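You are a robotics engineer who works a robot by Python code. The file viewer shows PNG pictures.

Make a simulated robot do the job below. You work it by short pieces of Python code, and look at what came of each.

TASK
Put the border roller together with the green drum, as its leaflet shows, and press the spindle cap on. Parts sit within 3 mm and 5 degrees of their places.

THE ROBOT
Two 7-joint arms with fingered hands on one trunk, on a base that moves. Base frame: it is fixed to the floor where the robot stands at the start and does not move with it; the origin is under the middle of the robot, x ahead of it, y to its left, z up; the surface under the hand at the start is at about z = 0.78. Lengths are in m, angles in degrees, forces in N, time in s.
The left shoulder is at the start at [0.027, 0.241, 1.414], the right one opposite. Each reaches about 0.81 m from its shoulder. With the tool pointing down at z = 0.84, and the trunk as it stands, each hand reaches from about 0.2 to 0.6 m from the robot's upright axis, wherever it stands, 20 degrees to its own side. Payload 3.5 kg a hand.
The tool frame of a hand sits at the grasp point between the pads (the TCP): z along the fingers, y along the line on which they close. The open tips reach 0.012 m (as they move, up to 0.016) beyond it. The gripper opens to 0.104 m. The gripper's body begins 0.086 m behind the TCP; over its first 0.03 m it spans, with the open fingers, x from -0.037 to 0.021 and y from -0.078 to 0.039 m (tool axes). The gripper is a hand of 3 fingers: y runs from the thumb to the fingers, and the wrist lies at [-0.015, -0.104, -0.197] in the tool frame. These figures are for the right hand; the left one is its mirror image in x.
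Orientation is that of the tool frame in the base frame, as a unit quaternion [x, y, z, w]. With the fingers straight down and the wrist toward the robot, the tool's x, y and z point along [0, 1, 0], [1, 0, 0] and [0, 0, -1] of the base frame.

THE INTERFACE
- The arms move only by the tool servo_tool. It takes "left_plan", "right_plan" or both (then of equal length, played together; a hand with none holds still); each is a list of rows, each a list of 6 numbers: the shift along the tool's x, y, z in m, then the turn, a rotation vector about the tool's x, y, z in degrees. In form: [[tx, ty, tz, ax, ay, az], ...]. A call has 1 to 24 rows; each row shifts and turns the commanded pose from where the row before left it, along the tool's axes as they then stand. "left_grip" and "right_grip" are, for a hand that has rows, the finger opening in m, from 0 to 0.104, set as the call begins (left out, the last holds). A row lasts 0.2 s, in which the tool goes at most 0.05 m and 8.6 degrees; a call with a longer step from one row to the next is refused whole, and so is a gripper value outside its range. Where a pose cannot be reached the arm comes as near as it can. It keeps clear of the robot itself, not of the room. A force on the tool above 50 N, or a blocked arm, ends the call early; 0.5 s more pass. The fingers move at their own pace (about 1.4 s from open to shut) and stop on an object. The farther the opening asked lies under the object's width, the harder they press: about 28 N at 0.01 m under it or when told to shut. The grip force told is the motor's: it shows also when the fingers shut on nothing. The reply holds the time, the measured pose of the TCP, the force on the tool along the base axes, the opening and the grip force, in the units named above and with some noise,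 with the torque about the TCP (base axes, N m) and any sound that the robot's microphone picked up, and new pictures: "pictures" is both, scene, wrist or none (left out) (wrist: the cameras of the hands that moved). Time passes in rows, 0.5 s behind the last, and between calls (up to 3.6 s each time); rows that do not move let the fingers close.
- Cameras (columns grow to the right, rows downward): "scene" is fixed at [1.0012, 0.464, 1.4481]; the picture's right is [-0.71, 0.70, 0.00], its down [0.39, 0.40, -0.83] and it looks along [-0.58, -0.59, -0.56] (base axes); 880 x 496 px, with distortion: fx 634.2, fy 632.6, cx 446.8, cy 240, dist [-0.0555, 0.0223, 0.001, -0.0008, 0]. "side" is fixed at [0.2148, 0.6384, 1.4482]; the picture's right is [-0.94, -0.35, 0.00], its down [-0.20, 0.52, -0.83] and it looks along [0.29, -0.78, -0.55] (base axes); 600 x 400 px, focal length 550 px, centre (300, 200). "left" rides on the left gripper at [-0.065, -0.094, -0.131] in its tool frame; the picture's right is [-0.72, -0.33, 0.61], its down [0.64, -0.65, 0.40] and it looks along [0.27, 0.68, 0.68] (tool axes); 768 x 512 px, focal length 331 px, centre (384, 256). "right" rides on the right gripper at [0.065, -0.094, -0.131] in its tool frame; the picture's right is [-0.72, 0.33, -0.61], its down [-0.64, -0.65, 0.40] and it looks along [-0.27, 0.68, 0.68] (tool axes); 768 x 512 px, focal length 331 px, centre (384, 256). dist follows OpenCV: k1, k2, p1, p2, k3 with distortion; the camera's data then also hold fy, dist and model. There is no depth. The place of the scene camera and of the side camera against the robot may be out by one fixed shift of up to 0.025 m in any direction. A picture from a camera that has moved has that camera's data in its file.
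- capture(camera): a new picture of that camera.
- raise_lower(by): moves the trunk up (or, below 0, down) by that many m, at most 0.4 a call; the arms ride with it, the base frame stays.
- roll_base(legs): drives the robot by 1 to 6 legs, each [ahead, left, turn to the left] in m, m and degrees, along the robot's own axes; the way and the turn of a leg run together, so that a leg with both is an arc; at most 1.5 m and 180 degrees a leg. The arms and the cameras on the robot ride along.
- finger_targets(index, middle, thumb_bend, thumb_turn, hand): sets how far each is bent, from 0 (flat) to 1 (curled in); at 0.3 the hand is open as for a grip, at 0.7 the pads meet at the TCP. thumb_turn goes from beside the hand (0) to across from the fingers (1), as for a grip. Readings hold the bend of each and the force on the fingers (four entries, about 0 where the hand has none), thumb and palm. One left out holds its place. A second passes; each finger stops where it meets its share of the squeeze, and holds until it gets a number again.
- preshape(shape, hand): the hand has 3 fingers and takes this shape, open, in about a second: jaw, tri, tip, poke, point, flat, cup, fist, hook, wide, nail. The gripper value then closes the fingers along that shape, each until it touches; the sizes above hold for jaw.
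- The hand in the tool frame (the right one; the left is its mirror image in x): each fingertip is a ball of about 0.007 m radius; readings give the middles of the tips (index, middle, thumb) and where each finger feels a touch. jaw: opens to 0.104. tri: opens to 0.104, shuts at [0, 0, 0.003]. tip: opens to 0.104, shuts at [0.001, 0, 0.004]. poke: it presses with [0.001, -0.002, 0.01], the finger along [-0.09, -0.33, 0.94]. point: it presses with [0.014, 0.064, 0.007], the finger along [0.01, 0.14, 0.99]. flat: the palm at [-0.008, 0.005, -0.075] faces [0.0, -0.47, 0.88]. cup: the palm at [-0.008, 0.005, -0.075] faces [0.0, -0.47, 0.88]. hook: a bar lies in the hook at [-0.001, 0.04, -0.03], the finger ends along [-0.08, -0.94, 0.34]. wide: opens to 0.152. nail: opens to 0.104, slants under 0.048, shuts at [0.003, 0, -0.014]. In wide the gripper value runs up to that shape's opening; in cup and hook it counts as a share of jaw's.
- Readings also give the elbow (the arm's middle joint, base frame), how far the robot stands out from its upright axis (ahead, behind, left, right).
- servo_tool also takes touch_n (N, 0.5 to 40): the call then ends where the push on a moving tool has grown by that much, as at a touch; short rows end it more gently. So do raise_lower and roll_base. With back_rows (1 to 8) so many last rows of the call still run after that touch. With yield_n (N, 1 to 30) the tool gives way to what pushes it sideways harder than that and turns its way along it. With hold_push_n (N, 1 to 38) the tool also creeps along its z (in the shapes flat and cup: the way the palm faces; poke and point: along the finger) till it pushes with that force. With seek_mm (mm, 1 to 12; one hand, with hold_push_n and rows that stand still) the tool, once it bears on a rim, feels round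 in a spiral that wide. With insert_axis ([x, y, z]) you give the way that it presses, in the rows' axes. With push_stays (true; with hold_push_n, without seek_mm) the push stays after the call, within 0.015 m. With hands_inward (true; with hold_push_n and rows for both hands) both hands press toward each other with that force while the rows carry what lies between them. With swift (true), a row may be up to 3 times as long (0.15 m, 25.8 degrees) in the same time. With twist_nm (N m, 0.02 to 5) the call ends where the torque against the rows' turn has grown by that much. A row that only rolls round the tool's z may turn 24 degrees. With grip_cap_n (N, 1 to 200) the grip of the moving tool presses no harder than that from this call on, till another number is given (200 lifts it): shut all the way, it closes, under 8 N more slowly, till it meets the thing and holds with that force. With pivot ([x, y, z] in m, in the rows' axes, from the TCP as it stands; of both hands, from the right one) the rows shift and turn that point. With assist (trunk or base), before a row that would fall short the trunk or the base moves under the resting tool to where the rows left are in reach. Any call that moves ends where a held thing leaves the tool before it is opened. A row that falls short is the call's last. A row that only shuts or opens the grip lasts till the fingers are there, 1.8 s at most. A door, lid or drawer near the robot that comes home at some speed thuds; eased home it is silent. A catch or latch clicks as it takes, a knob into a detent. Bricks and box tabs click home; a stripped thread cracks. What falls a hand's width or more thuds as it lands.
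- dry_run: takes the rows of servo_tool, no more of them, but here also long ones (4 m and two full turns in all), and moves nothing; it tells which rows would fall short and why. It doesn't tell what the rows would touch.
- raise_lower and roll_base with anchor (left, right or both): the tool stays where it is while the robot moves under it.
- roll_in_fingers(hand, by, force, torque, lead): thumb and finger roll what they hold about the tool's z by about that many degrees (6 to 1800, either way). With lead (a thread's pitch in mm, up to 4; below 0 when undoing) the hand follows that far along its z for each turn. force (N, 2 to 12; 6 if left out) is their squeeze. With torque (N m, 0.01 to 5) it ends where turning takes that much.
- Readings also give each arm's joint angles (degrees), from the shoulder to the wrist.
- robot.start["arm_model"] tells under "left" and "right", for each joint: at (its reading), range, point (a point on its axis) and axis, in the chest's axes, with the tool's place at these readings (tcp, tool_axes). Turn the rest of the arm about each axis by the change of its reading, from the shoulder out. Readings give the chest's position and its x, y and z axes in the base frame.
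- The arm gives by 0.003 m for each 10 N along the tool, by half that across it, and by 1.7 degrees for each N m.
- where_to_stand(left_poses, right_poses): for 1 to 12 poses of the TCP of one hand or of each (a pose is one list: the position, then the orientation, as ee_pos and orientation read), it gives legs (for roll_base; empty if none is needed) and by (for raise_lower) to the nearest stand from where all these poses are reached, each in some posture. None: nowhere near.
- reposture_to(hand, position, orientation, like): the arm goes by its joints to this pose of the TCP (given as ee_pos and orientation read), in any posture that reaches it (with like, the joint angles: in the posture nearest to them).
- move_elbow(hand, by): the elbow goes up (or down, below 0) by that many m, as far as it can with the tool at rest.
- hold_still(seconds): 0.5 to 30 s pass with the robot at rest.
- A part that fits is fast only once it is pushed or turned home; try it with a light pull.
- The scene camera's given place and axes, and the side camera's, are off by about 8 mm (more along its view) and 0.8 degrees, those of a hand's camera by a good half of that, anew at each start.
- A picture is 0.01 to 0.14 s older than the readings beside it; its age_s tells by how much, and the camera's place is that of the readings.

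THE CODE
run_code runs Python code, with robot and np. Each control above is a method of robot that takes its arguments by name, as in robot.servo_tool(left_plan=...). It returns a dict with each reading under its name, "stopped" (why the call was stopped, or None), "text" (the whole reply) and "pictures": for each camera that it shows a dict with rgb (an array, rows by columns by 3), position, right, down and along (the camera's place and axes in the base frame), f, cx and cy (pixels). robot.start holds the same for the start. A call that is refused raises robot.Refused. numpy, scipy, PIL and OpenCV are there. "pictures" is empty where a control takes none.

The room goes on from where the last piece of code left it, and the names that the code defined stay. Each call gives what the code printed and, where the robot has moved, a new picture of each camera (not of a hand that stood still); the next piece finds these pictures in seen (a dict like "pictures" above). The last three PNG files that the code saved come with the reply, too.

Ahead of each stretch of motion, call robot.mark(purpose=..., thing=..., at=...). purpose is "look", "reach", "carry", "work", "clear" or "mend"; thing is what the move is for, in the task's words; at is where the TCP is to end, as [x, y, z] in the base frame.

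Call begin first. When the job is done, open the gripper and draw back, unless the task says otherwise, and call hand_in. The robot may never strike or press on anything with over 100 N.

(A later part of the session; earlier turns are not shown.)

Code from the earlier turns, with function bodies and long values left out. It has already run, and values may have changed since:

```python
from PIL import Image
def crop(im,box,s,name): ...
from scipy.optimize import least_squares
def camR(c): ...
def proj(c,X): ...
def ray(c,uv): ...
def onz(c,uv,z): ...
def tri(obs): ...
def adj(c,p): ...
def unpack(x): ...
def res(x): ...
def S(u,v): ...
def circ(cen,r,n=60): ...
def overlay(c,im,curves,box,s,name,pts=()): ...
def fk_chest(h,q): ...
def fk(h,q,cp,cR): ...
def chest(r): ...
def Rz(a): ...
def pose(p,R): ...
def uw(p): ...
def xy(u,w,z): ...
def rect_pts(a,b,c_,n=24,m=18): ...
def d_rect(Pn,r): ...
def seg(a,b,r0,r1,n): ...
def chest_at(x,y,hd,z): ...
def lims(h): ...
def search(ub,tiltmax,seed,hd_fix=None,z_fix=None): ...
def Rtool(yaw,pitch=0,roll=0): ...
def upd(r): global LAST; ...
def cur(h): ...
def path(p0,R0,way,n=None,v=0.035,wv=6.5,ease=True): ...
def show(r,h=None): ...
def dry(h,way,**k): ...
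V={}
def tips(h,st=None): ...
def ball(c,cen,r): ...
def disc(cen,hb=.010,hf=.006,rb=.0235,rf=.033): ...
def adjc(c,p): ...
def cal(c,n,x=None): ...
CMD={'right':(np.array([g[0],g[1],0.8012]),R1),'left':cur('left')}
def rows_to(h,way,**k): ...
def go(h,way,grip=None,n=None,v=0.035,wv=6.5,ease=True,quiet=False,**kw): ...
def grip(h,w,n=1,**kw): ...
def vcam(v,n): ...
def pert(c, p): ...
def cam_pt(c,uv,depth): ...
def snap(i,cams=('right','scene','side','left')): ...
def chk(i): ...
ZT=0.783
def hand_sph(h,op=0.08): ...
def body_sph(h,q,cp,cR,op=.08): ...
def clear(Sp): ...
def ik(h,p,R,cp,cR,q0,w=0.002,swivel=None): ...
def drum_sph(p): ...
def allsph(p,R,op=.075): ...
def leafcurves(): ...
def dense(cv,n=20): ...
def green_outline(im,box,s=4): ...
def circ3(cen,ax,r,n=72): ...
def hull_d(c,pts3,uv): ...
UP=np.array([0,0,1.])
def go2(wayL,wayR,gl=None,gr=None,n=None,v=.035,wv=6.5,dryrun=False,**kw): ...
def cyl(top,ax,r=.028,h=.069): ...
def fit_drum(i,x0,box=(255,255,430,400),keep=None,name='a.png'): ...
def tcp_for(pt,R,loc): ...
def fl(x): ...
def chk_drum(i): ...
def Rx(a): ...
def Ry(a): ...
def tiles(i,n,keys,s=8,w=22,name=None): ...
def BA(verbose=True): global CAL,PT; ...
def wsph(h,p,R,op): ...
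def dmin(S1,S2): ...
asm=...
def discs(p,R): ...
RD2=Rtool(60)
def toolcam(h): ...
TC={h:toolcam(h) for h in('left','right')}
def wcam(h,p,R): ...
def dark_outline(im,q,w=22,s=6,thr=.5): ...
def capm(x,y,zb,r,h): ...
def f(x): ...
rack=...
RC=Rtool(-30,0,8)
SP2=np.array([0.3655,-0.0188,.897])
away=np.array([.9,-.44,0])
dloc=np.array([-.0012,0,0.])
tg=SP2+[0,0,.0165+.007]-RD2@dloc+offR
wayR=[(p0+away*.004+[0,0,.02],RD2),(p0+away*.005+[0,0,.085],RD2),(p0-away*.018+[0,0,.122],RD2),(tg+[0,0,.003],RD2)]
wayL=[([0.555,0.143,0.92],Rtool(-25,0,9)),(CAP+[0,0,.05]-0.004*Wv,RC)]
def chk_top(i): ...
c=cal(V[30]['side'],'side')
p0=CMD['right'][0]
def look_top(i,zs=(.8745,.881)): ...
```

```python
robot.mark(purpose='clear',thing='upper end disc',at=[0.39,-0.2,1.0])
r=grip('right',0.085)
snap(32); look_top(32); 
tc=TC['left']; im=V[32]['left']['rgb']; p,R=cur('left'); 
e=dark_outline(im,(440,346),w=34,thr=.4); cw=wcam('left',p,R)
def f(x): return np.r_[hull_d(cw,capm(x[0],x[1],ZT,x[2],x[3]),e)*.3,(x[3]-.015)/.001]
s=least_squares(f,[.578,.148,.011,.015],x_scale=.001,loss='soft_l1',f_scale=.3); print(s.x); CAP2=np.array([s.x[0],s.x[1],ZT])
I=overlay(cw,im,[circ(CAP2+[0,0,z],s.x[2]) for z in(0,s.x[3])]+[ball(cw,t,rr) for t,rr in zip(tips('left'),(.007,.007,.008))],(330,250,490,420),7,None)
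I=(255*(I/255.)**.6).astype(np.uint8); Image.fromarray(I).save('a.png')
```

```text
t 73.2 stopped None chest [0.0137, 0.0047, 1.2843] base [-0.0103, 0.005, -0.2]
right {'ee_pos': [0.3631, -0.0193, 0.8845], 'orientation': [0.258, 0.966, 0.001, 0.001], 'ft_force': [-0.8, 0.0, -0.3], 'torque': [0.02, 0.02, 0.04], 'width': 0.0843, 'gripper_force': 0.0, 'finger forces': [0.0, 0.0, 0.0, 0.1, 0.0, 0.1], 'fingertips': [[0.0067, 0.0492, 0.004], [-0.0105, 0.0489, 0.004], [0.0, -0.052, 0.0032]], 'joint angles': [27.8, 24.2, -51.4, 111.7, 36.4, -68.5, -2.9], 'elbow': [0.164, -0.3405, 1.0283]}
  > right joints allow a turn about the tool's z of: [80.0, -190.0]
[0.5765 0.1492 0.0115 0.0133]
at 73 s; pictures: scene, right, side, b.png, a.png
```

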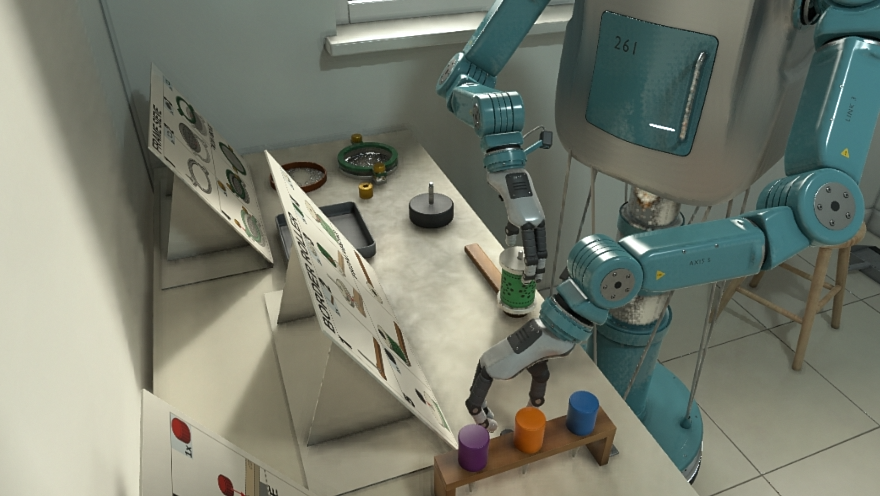

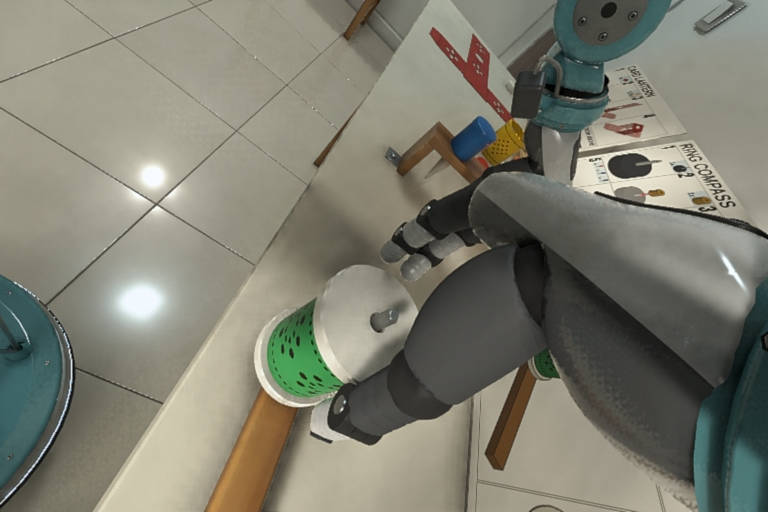

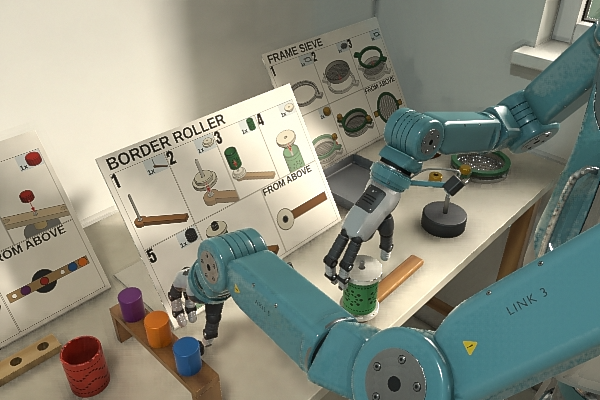

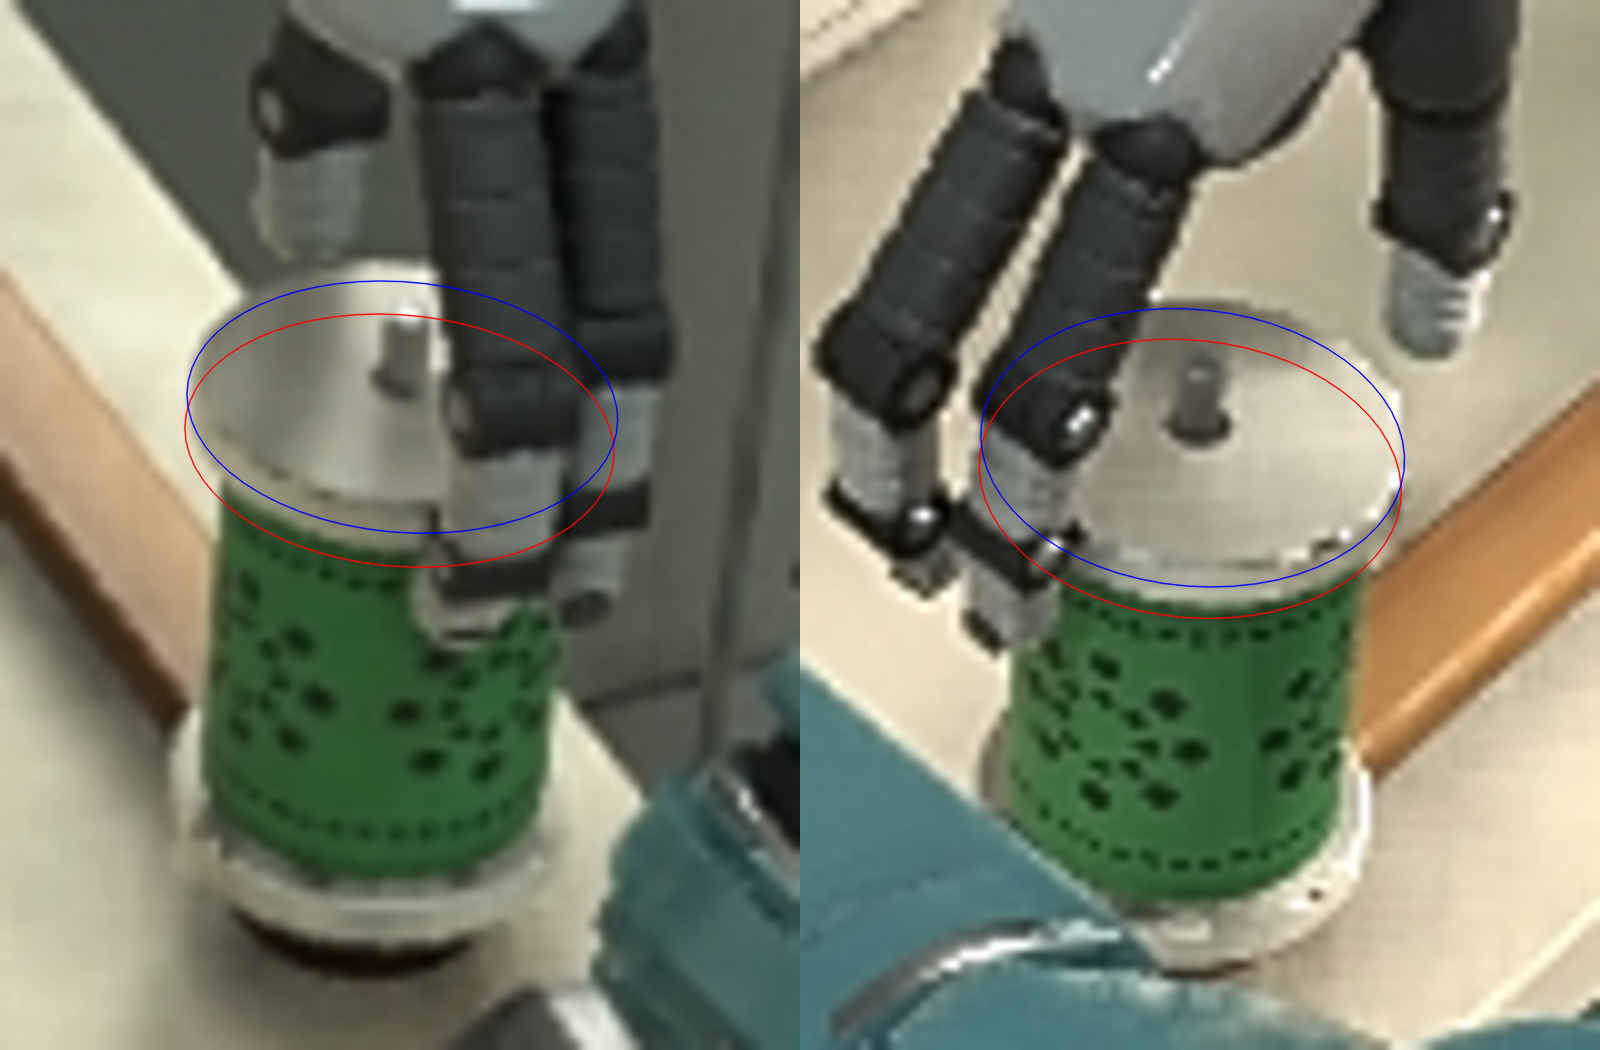

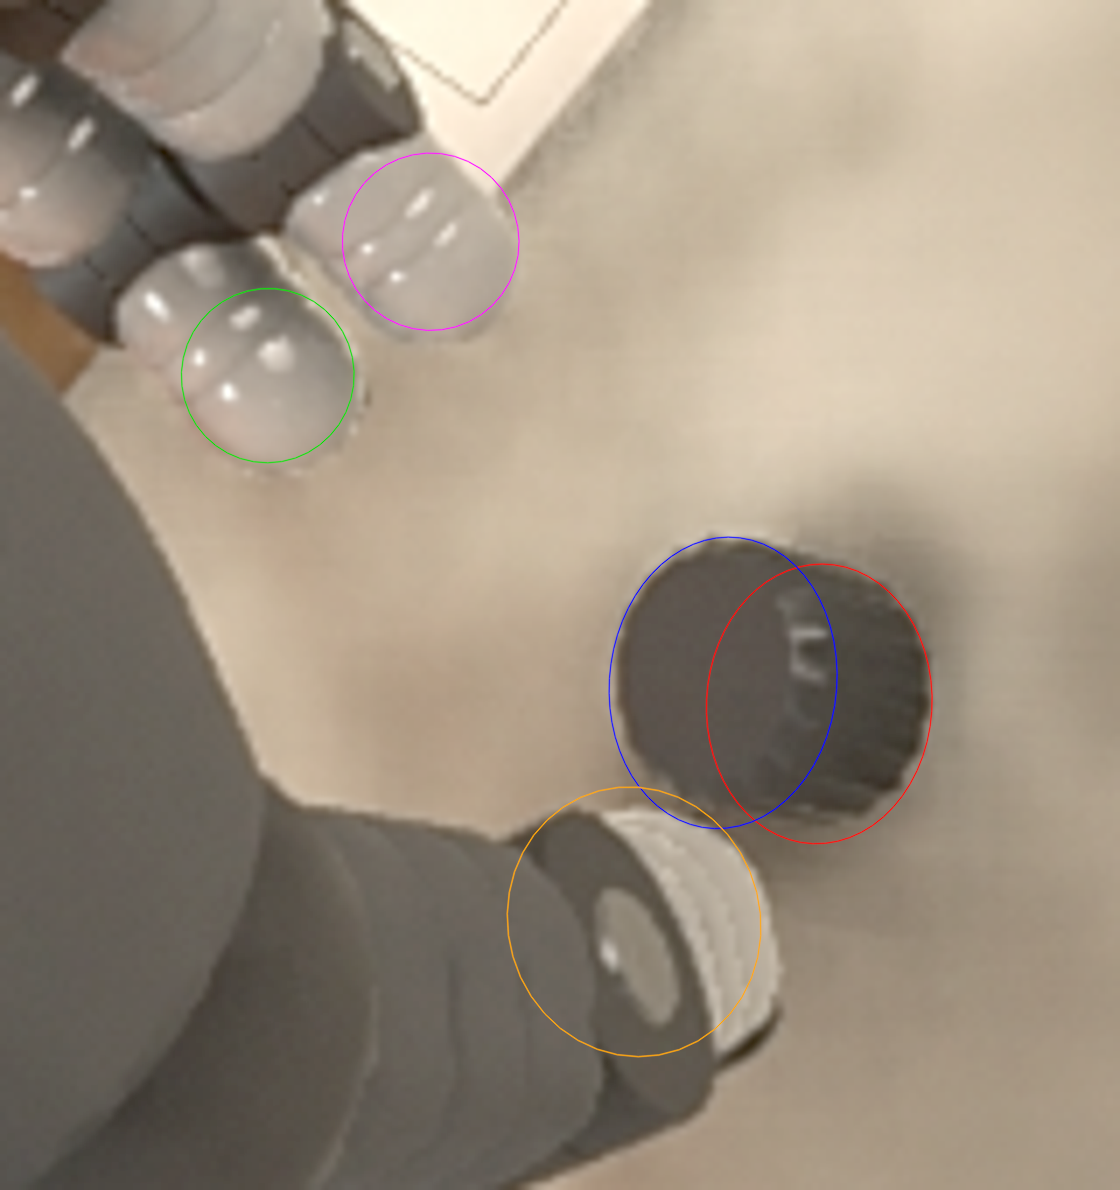

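```python
for pp,yaw,pit in(((0.385,-0.17,0.92),65,-30),((0.40,-0.16,0.92),60,-35),((0.37,-0.17,0.93),70,-35)):
    R=Rtool(yaw,pit); cw=wcam('right',np.array(pp),R); print(cw['position'].round(3),proj(cw,[SP2,SP2-[0,0,.1],SP2+[0,0,.03]]).round().tolist(),dmin(wsph('right',np.array(pp),R,.085),asm).round(3))
CMD['right']=cur('right'); p0=CMD['right'][0]; RP=Rtool(62,-32)
wayR=[(p0+[0,0,.03],RD2),(p0+[.004,-.025,.058],Rtool(60,-5)),([0.385,-0.11,0.945],Rtool(61,-20)),([0.395,-0.165,0.92],RP)]
locC=np.array([.0015,0,.0037]); p,R=cur('left'); offL=CMD['left'][0]-p
gC=np.array([CAP2[0],CAP2[1],.7921])-RC@locC; print(gC,offL)
wayL=[(gC+offL*.7+[0,0,.022],RC),(gC+offL*.7,RC)]
d=go2(wayL,wayR,dryrun=True)
asm=np.vstack([asm,np.c_[circ(SP2-[0,0,.016],.029,16),np.full(16,.005)]])
b=path(*CMD['right'],wayR,n=10); print([round(float(dmin(wsph('right',q,Q_,.085),asm)),3) for q,Q_ in zip(b[1],b[2])])
```

```text
[ 0.264 -0.275  0.987] [[283.0, 194.0], [214.0, 275.0], [306.0, 167.0]] 0.1
[ 0.268 -0.259  0.974] [[246.0, 192.0], [168.0, 286.0], [272.0, 162.0]] 0.102
[ 0.257 -0.29   0.984] [[293.0, 230.0], [224.0, 307.0], [315.0, 206.0]] 0.106
[0.5755 0.1475 0.7956] [0.0021 0.0013 0.0015]
8 every row is in reach
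left fingertips at the last pose, as now bent (base frame): [[0.596, 0.129, 0.791], [0.604, 0.144, 0.793], [0.551, 0.162, 0.793]]
right fingertips at the last pose, as now bent (base frame): [[0.41, -0.123, 0.942], [0.426, -0.131, 0.942], [0.377, -0.202, 0.89]]
[0.007, 0.012, 0.03, 0.044, 0.045, 0.053, 0.065, 0.075, 0.082, 0.088, 0.092]
at 73 s; pictures: scene, side
```

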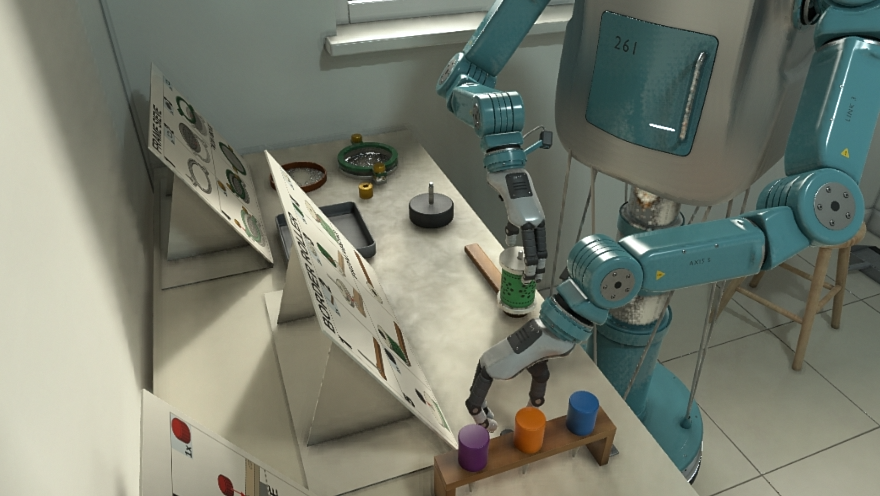

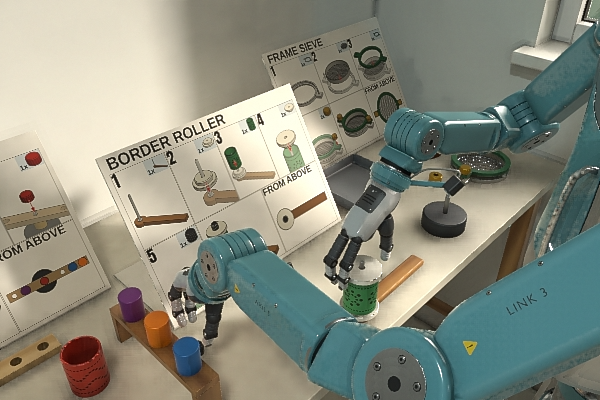

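```python
robot.mark(purpose='reach',thing='spindle cap',at=[float(x) for x in gC])
r=go2(wayL,wayR,n=9)
snap(33)
p,R=cur('left'); cw=wcam('left',p,R); im=V[33]['left']['rgb']; q=p+R@locC
I=overlay(cw,im,[circ([q[0],q[1],ZT+z],.011) for z in(0,.0145)]+[ball(cw,t,rr) for t,rr in zip(tips('left'),(.007,.007,.008))],(320,250,480,420),7,None)
Image.fromarray((255*(I/255.)**.6).astype(np.uint8)).save('a.png')
c=cal(V[33]['right'],'right'); u=proj(c,SP2-[0,0,.05])[0].astype(int); print(u)
overlay(c,c['rgb'],[],(u[0]-80,u[1]-85,u[0]+80,u[1]+85),8,'b.png');
```

```text
t 75.5 stopped None chest [0.0137, 0.0047, 1.2844] base [-0.0103, 0.005, -0.2]
left {'ee_pos': [0.5751, 0.1481, 0.796], 'orientation': [0.865, 0.498, 0.059, -0.036], 'ft_force': [-0.3, -0.2, 0.2], 'torque': [-0.02, -0.05, 0.03], 'width': 0.0375, 'gripper_force': 0.1, 'finger forces': [0.1, 0.0, 0.0, 0.0, 0.1, 0.0], 'fingertips': [[-0.0062, 0.027, 0.0041], [0.0116, 0.0269, 0.0036], [0.0007, -0.0279, 0.0029]], 'joint angles': [41.8, 15.1, -45.8, 59.2, 28.8, -44.2, -1.1], 'elbow': [0.2316, 0.3003, 1.0609]}
right {'ee_pos': [0.3962, -0.1646, 0.9211], 'orientation': [0.233, 0.933, 0.267, 0.068], 'ft_force': [-0.1, 0.1, 0.1], 'torque': [0.01, 0.02, 0.01], 'width': 0.0844, 'gripper_force': 0.0, 'finger forces': [0.0, 0.0, 0.0, 0.0, 0.0, 0.0], 'fingertips': [[0.0062, 0.049, 0.004], [-0.0114, 0.0498, 0.0037], [0.0, -0.052, 0.0032]], 'joint angles': [7.4, 49.3, -26.1, 106.1, 105.5, -35.8, -68.5], 'elbow': [0.0693, -0.4573, 1.0787]}
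  > left joints allow a turn about the tool's z of: [40.0, -80.0]
  > right joints allow a turn about the tool's z of: [10.0, -240.0]
[221 233]
at 76 s; pictures: scene, right, left, side, a.png, b.png
```

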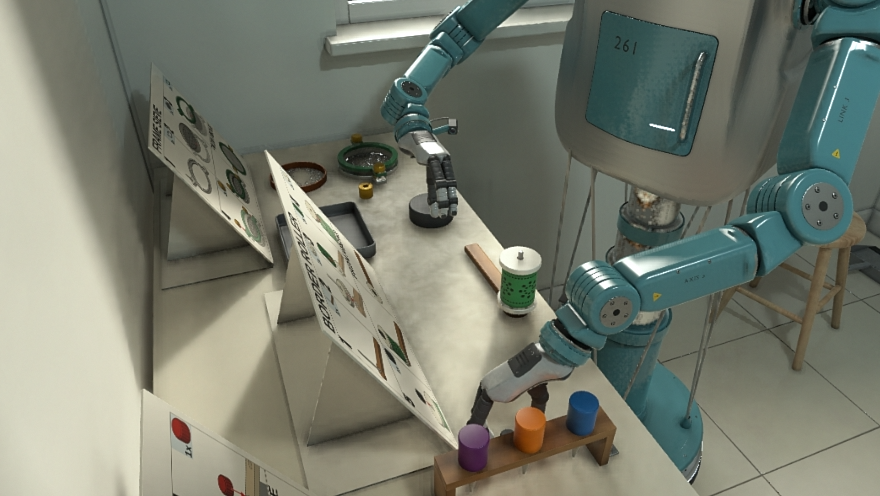

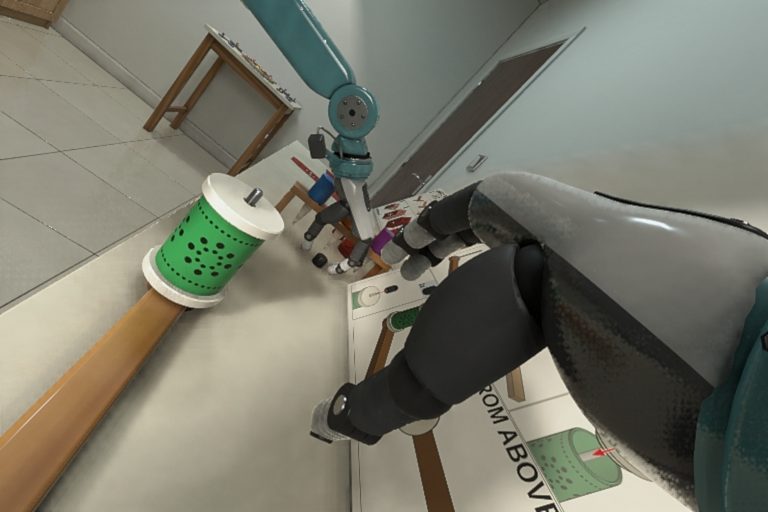

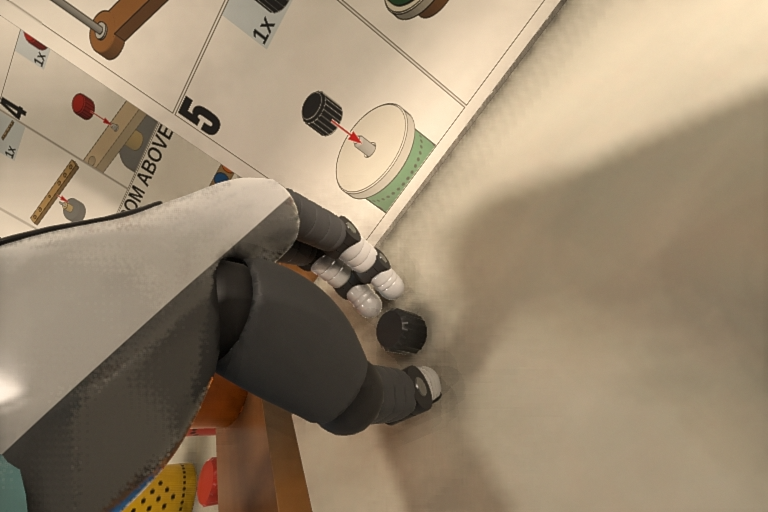

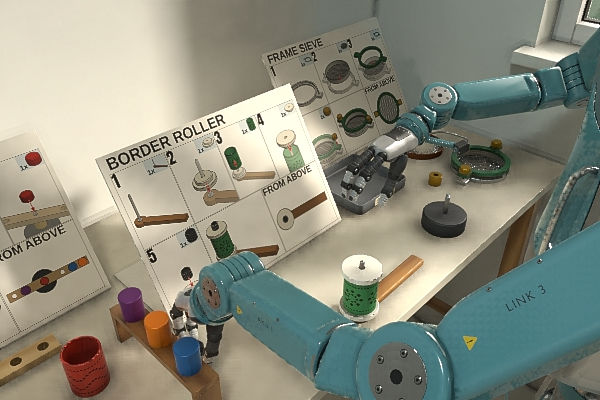

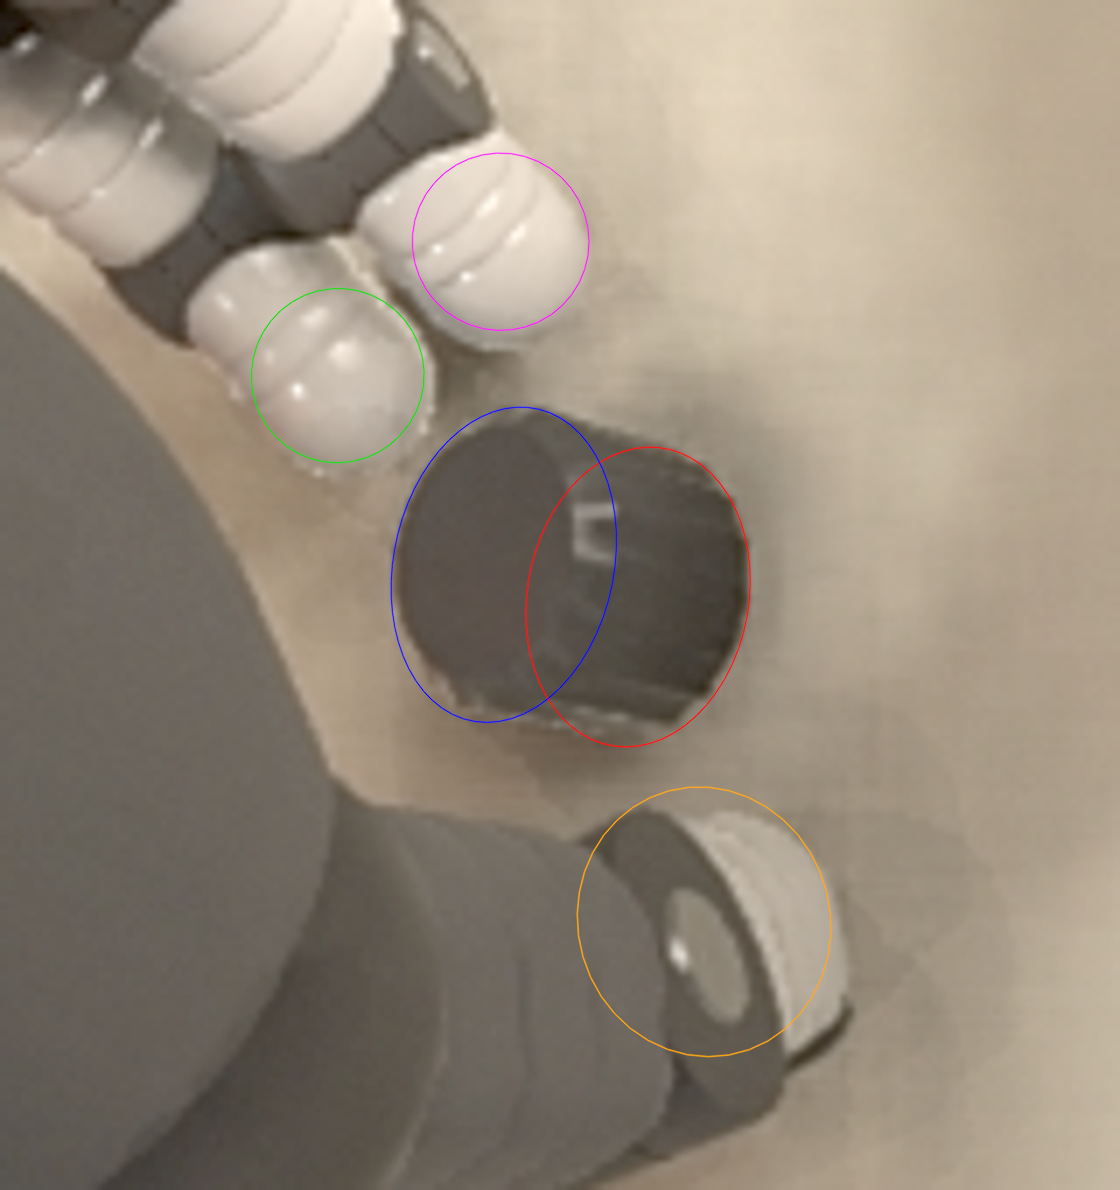

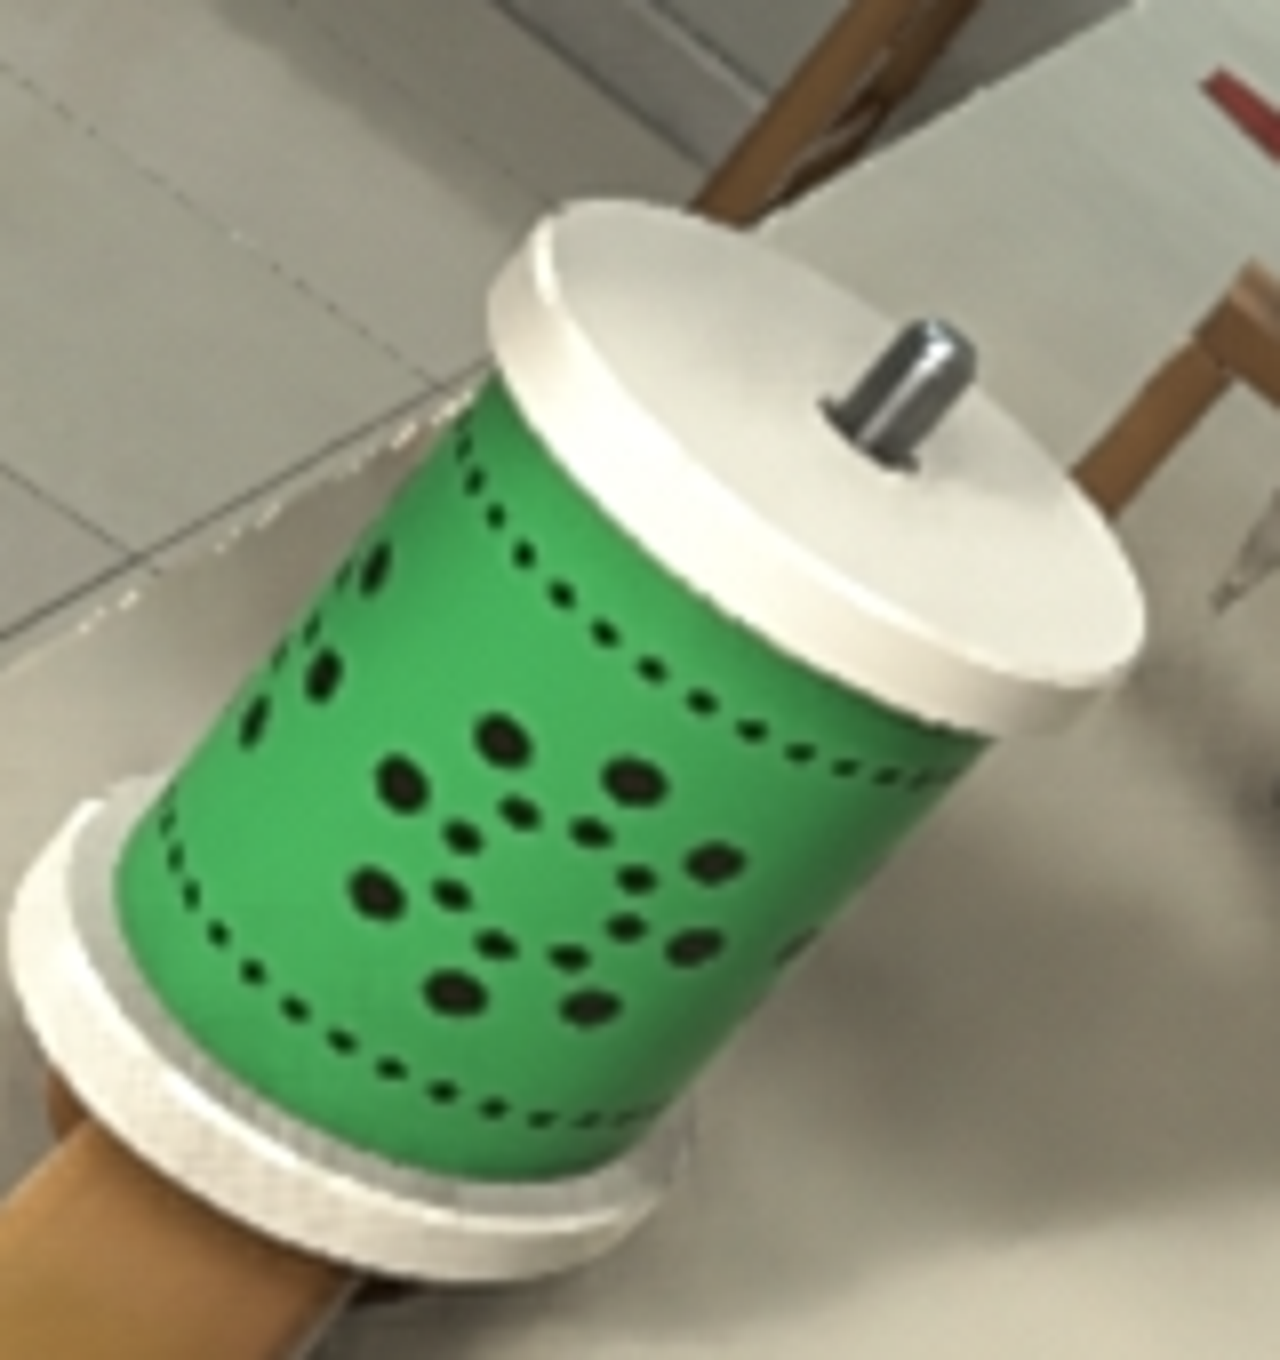

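```python
r=grip('left',0.005,grip_cap_n=10)
snap(34,('left','right'))
p,R=cur('left'); cw=wcam('left',p,R); im=V[34]['left']['rgb']; q=p+R@locC
I=overlay(cw,im,[circ([q[0],q[1],ZT+z],.011) for z in(0,.0145)]+[ball(cw,t,rr) for t,rr in zip(tips('left'),(.007,.007,.008))],(320,250,480,420),7,None)
Image.fromarray((255*(I/255.)**.6).astype(np.uint8)).save('a.png')
```

```text
t 76.9 stopped None chest [0.0137, 0.0047, 1.2843] base [-0.0103, 0.005, -0.2]
left {'ee_pos': [0.575, 0.1474, 0.7956], 'orientation': [0.865, 0.498, 0.059, -0.036], 'ft_force': [0.2, 0.3, 0.0], 'torque': [-0.03, -0.01, -0.03], 'width': 0.0167, 'gripper_force': 7.1, 'finger forces': [3.7, 2.9, 0.1, 0.1, 6.0, 0.1], 'fingertips': [[-0.0061, 0.0165, 0.0038], [0.012, 0.0154, 0.004], [-0.0001, -0.0135, 0.0027]], 'joint angles': [41.8, 15.1, -45.8, 58.9, 28.7, -44.0, -1.1], 'elbow': [0.2329, 0.3012, 1.0595]}
  > left_touch: [[-0.0031, 0.0117, 0.0047], [0.0084, 0.0127, 0.0028], [0.0019, -0.0084, 0.0038]]
  > left joints allow a turn about the tool's z of: [40.0, -80.0]
at 77 s; pictures: scene, left, side, a.png
```

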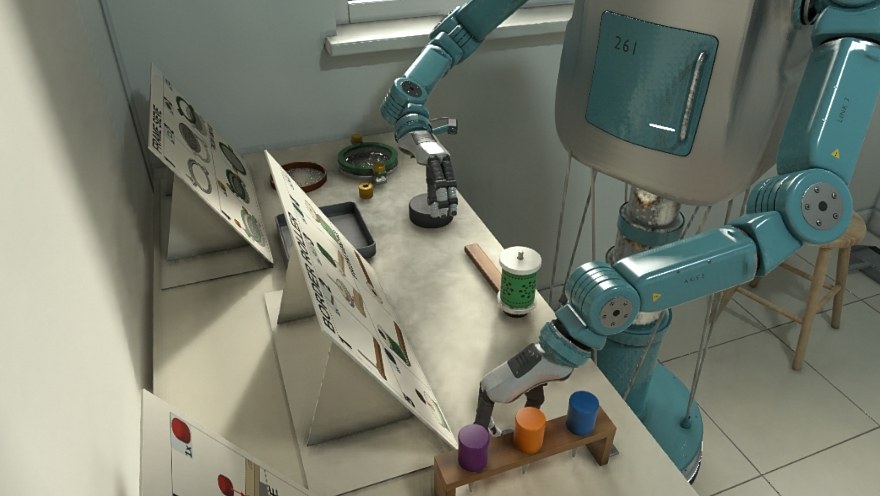

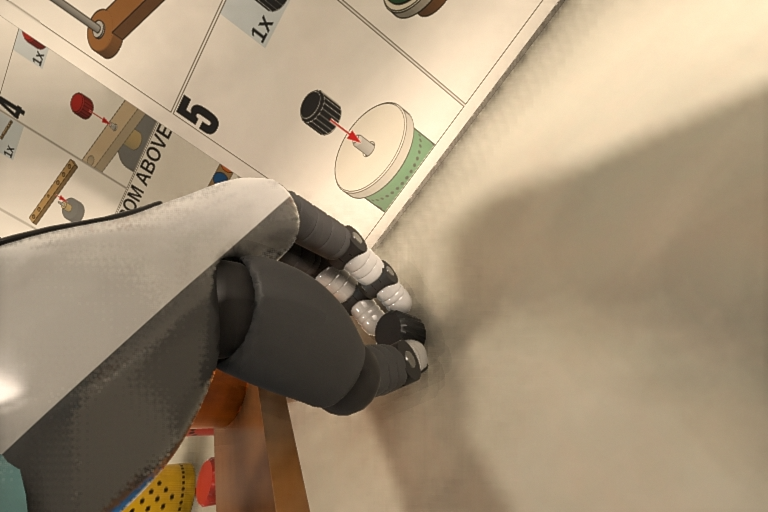

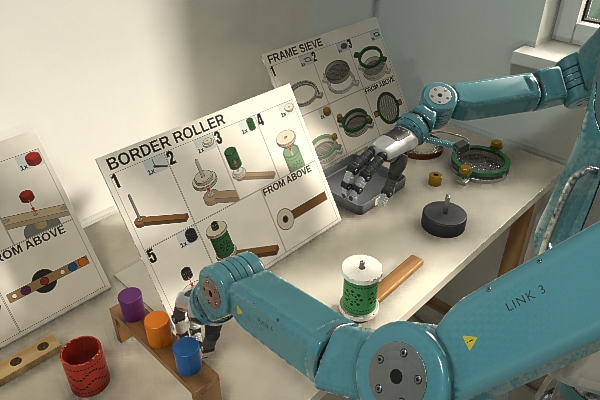

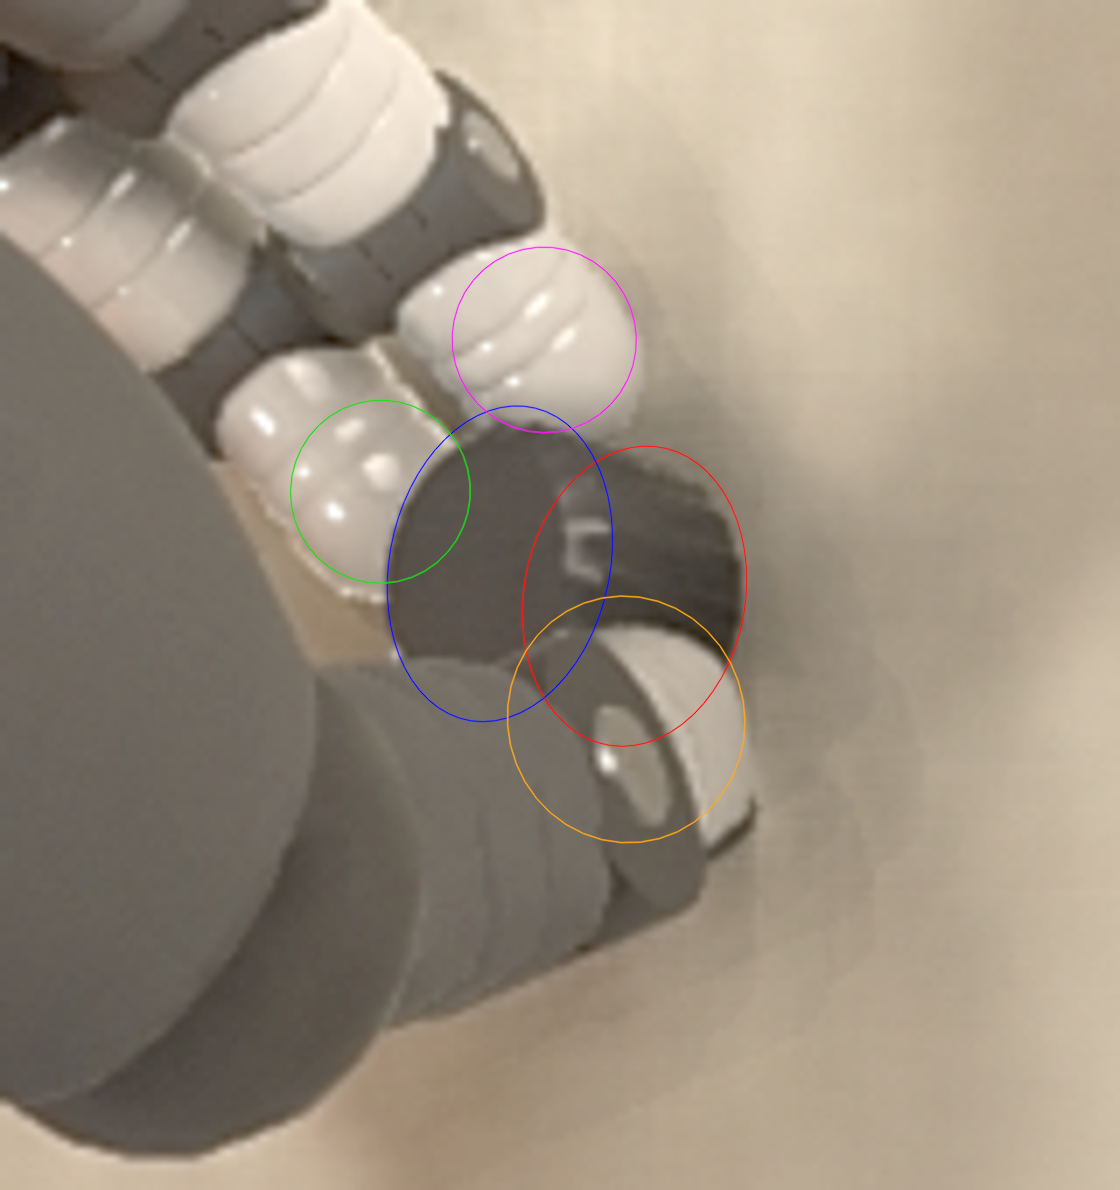

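```python
cA=cal(V[33]['scene'],'scene');cB=cal(V[33]['side'],'side');cC=cal(V[33]['right'],'right')
T3,e=tri([(cA,np.array((520.6,251.3))),(cB,np.array((362.3,261.6))),(cC,np.array((141+950/8,148+343/8)))]); print(T3,e)
p,R=cur('left'); offL=CMD['left'][0]-p
locB=R.T@(np.array([*(p+R@np.array([.0022,.0012,.0037]))[:2],ZT])-p); print(locB)
tg=np.array([T3[0],T3[1],.897+.006])-RC@locB+offL
p0=CMD['left'][0]
way=[(p0+[-.002,-.005,.035],RC),([0.53,0.095,0.895],RC),(tg+[.04,.03,.014],RC),(tg,RC)]
d=dry('left',way,v=.03); a=path(*CMD['left'],way,v=.03)
Sr=wsph('right',*cur('right'),.085)
print([(round(float(dmin(wsph('left',p_,R_,.02),rack)),3),round(float(dmin(wsph('left',p_,R_,.02),asm)),3),round(float(dmin(wsph('left',p_,R_,.02),Sr)),3)) for p_,R_ in zip(a[1],a[2])])
if 'every row' in d['text']:
    robot.mark(purpose='carry',thing='spindle cap',at=[float(x) for x in tg-[0,0,.012]])
    r=go('left',way,v=.03)
    snap(35)
def look_cap(i):
    ims=[]
    for n,w in(('scene',22),('side',22),('right',33)):
        c=cal(V[i][n],n); u=proj(c,T3+[0,0,.005])[0].round().astype(int)
        I=overlay(c,c['rgb'],[np.array([T3-[0,0,.012],T3+[0,0,.025]])],(u[0]-w,u[1]-w,u[0]+w,u[1]+w),330/w,None); print(n,u-w,330/w); ims.append((255*(I/255.)**.65).astype(np.uint8))
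    Image.fromarray(np.hstack(ims)).save('b.png')
    p,R=cur('left'); cw=wcam('left',p,R); q=p+R@locB
    I=overlay(cw,V[i]['left']['rgb'],[circ(q,.0108),circ(q+[0,0,.0145],.0095),circ([q[0],q[1],.8845],.0325),circ([q[0],q[1],.8845],.0055)],(350,260,510,420),7,None)
    Image.fromarray((255*(I/255.)**.7).astype(np.uint8)).save('a.png')
look_cap(35)
```

```text
[ 0.3651 -0.0204  0.8964] [array([-0.4,  0.5]), array([-0. , -0.3]), array([-0.7, -1.1])]
[0.0009 0.0012 0.0128]
every row is in reach
left fingertips at the last pose, as now bent (base frame): [[0.374, -0.034, 0.912], [0.383, -0.019, 0.914], [0.351, -0.014, 0.914]]
[(0.017, 0.113, 0.218), (0.02, 0.118, 0.216), (0.026, 0.127, 0.212), (0.042, 0.13, 0.202), (0.064, 0.132, 0.189), (0.088, 0.135, 0.176), (0.113, 0.125, 0.166), (0.14, 0.101, 0.159), (0.162, 0.077, 0.141), (0.187, 0.055, 0.118), (0.211, 0.039, 0.098), (0.235, 0.028, 0.08), (0.254, 0.014, 0.069), (0.264, 0.011, 0.065)]
t 79.9 stopped None chest [0.0136, 0.0047, 1.2842] base [-0.0103, 0.005, -0.2]
left {'ee_pos': [0.3629, -0.0216, 0.9161], 'orientation': [0.865, 0.498, 0.059, -0.036], 'ft_force': [-1.2, 0.0, -0.4], 'torque': [0.01, 0.0, 0.05], 'width': 0.0152, 'gripper_force': 6.4, 'finger forces': [3.6, 3.1, 0.0, 0.0, 5.7, 0.0], 'fingertips': [[-0.0059, 0.0154, 0.0039], [0.0124, 0.0156, 0.0043], [-0.0001, -0.0135, 0.0027]], 'joint angles': [27.9, 8.1, -60.5, 114.1, -0.9, -90.9, 31.3], 'elbow': [0.1696, 0.2651, 1.0125]}
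  > left_touch: [[-0.0031, 0.0108, 0.0039], [0.008, 0.0124, 0.0022], [0.0001, -0.0084, 0.0032]]
  > left joints allow a turn about the tool's z of: [220.0, -40.0]
scene [498 227] 15.0
side [340 237] 15.0
right [229 151] 10.0
at 80 s; pictures: scene, left, side, b.png, a.png
```

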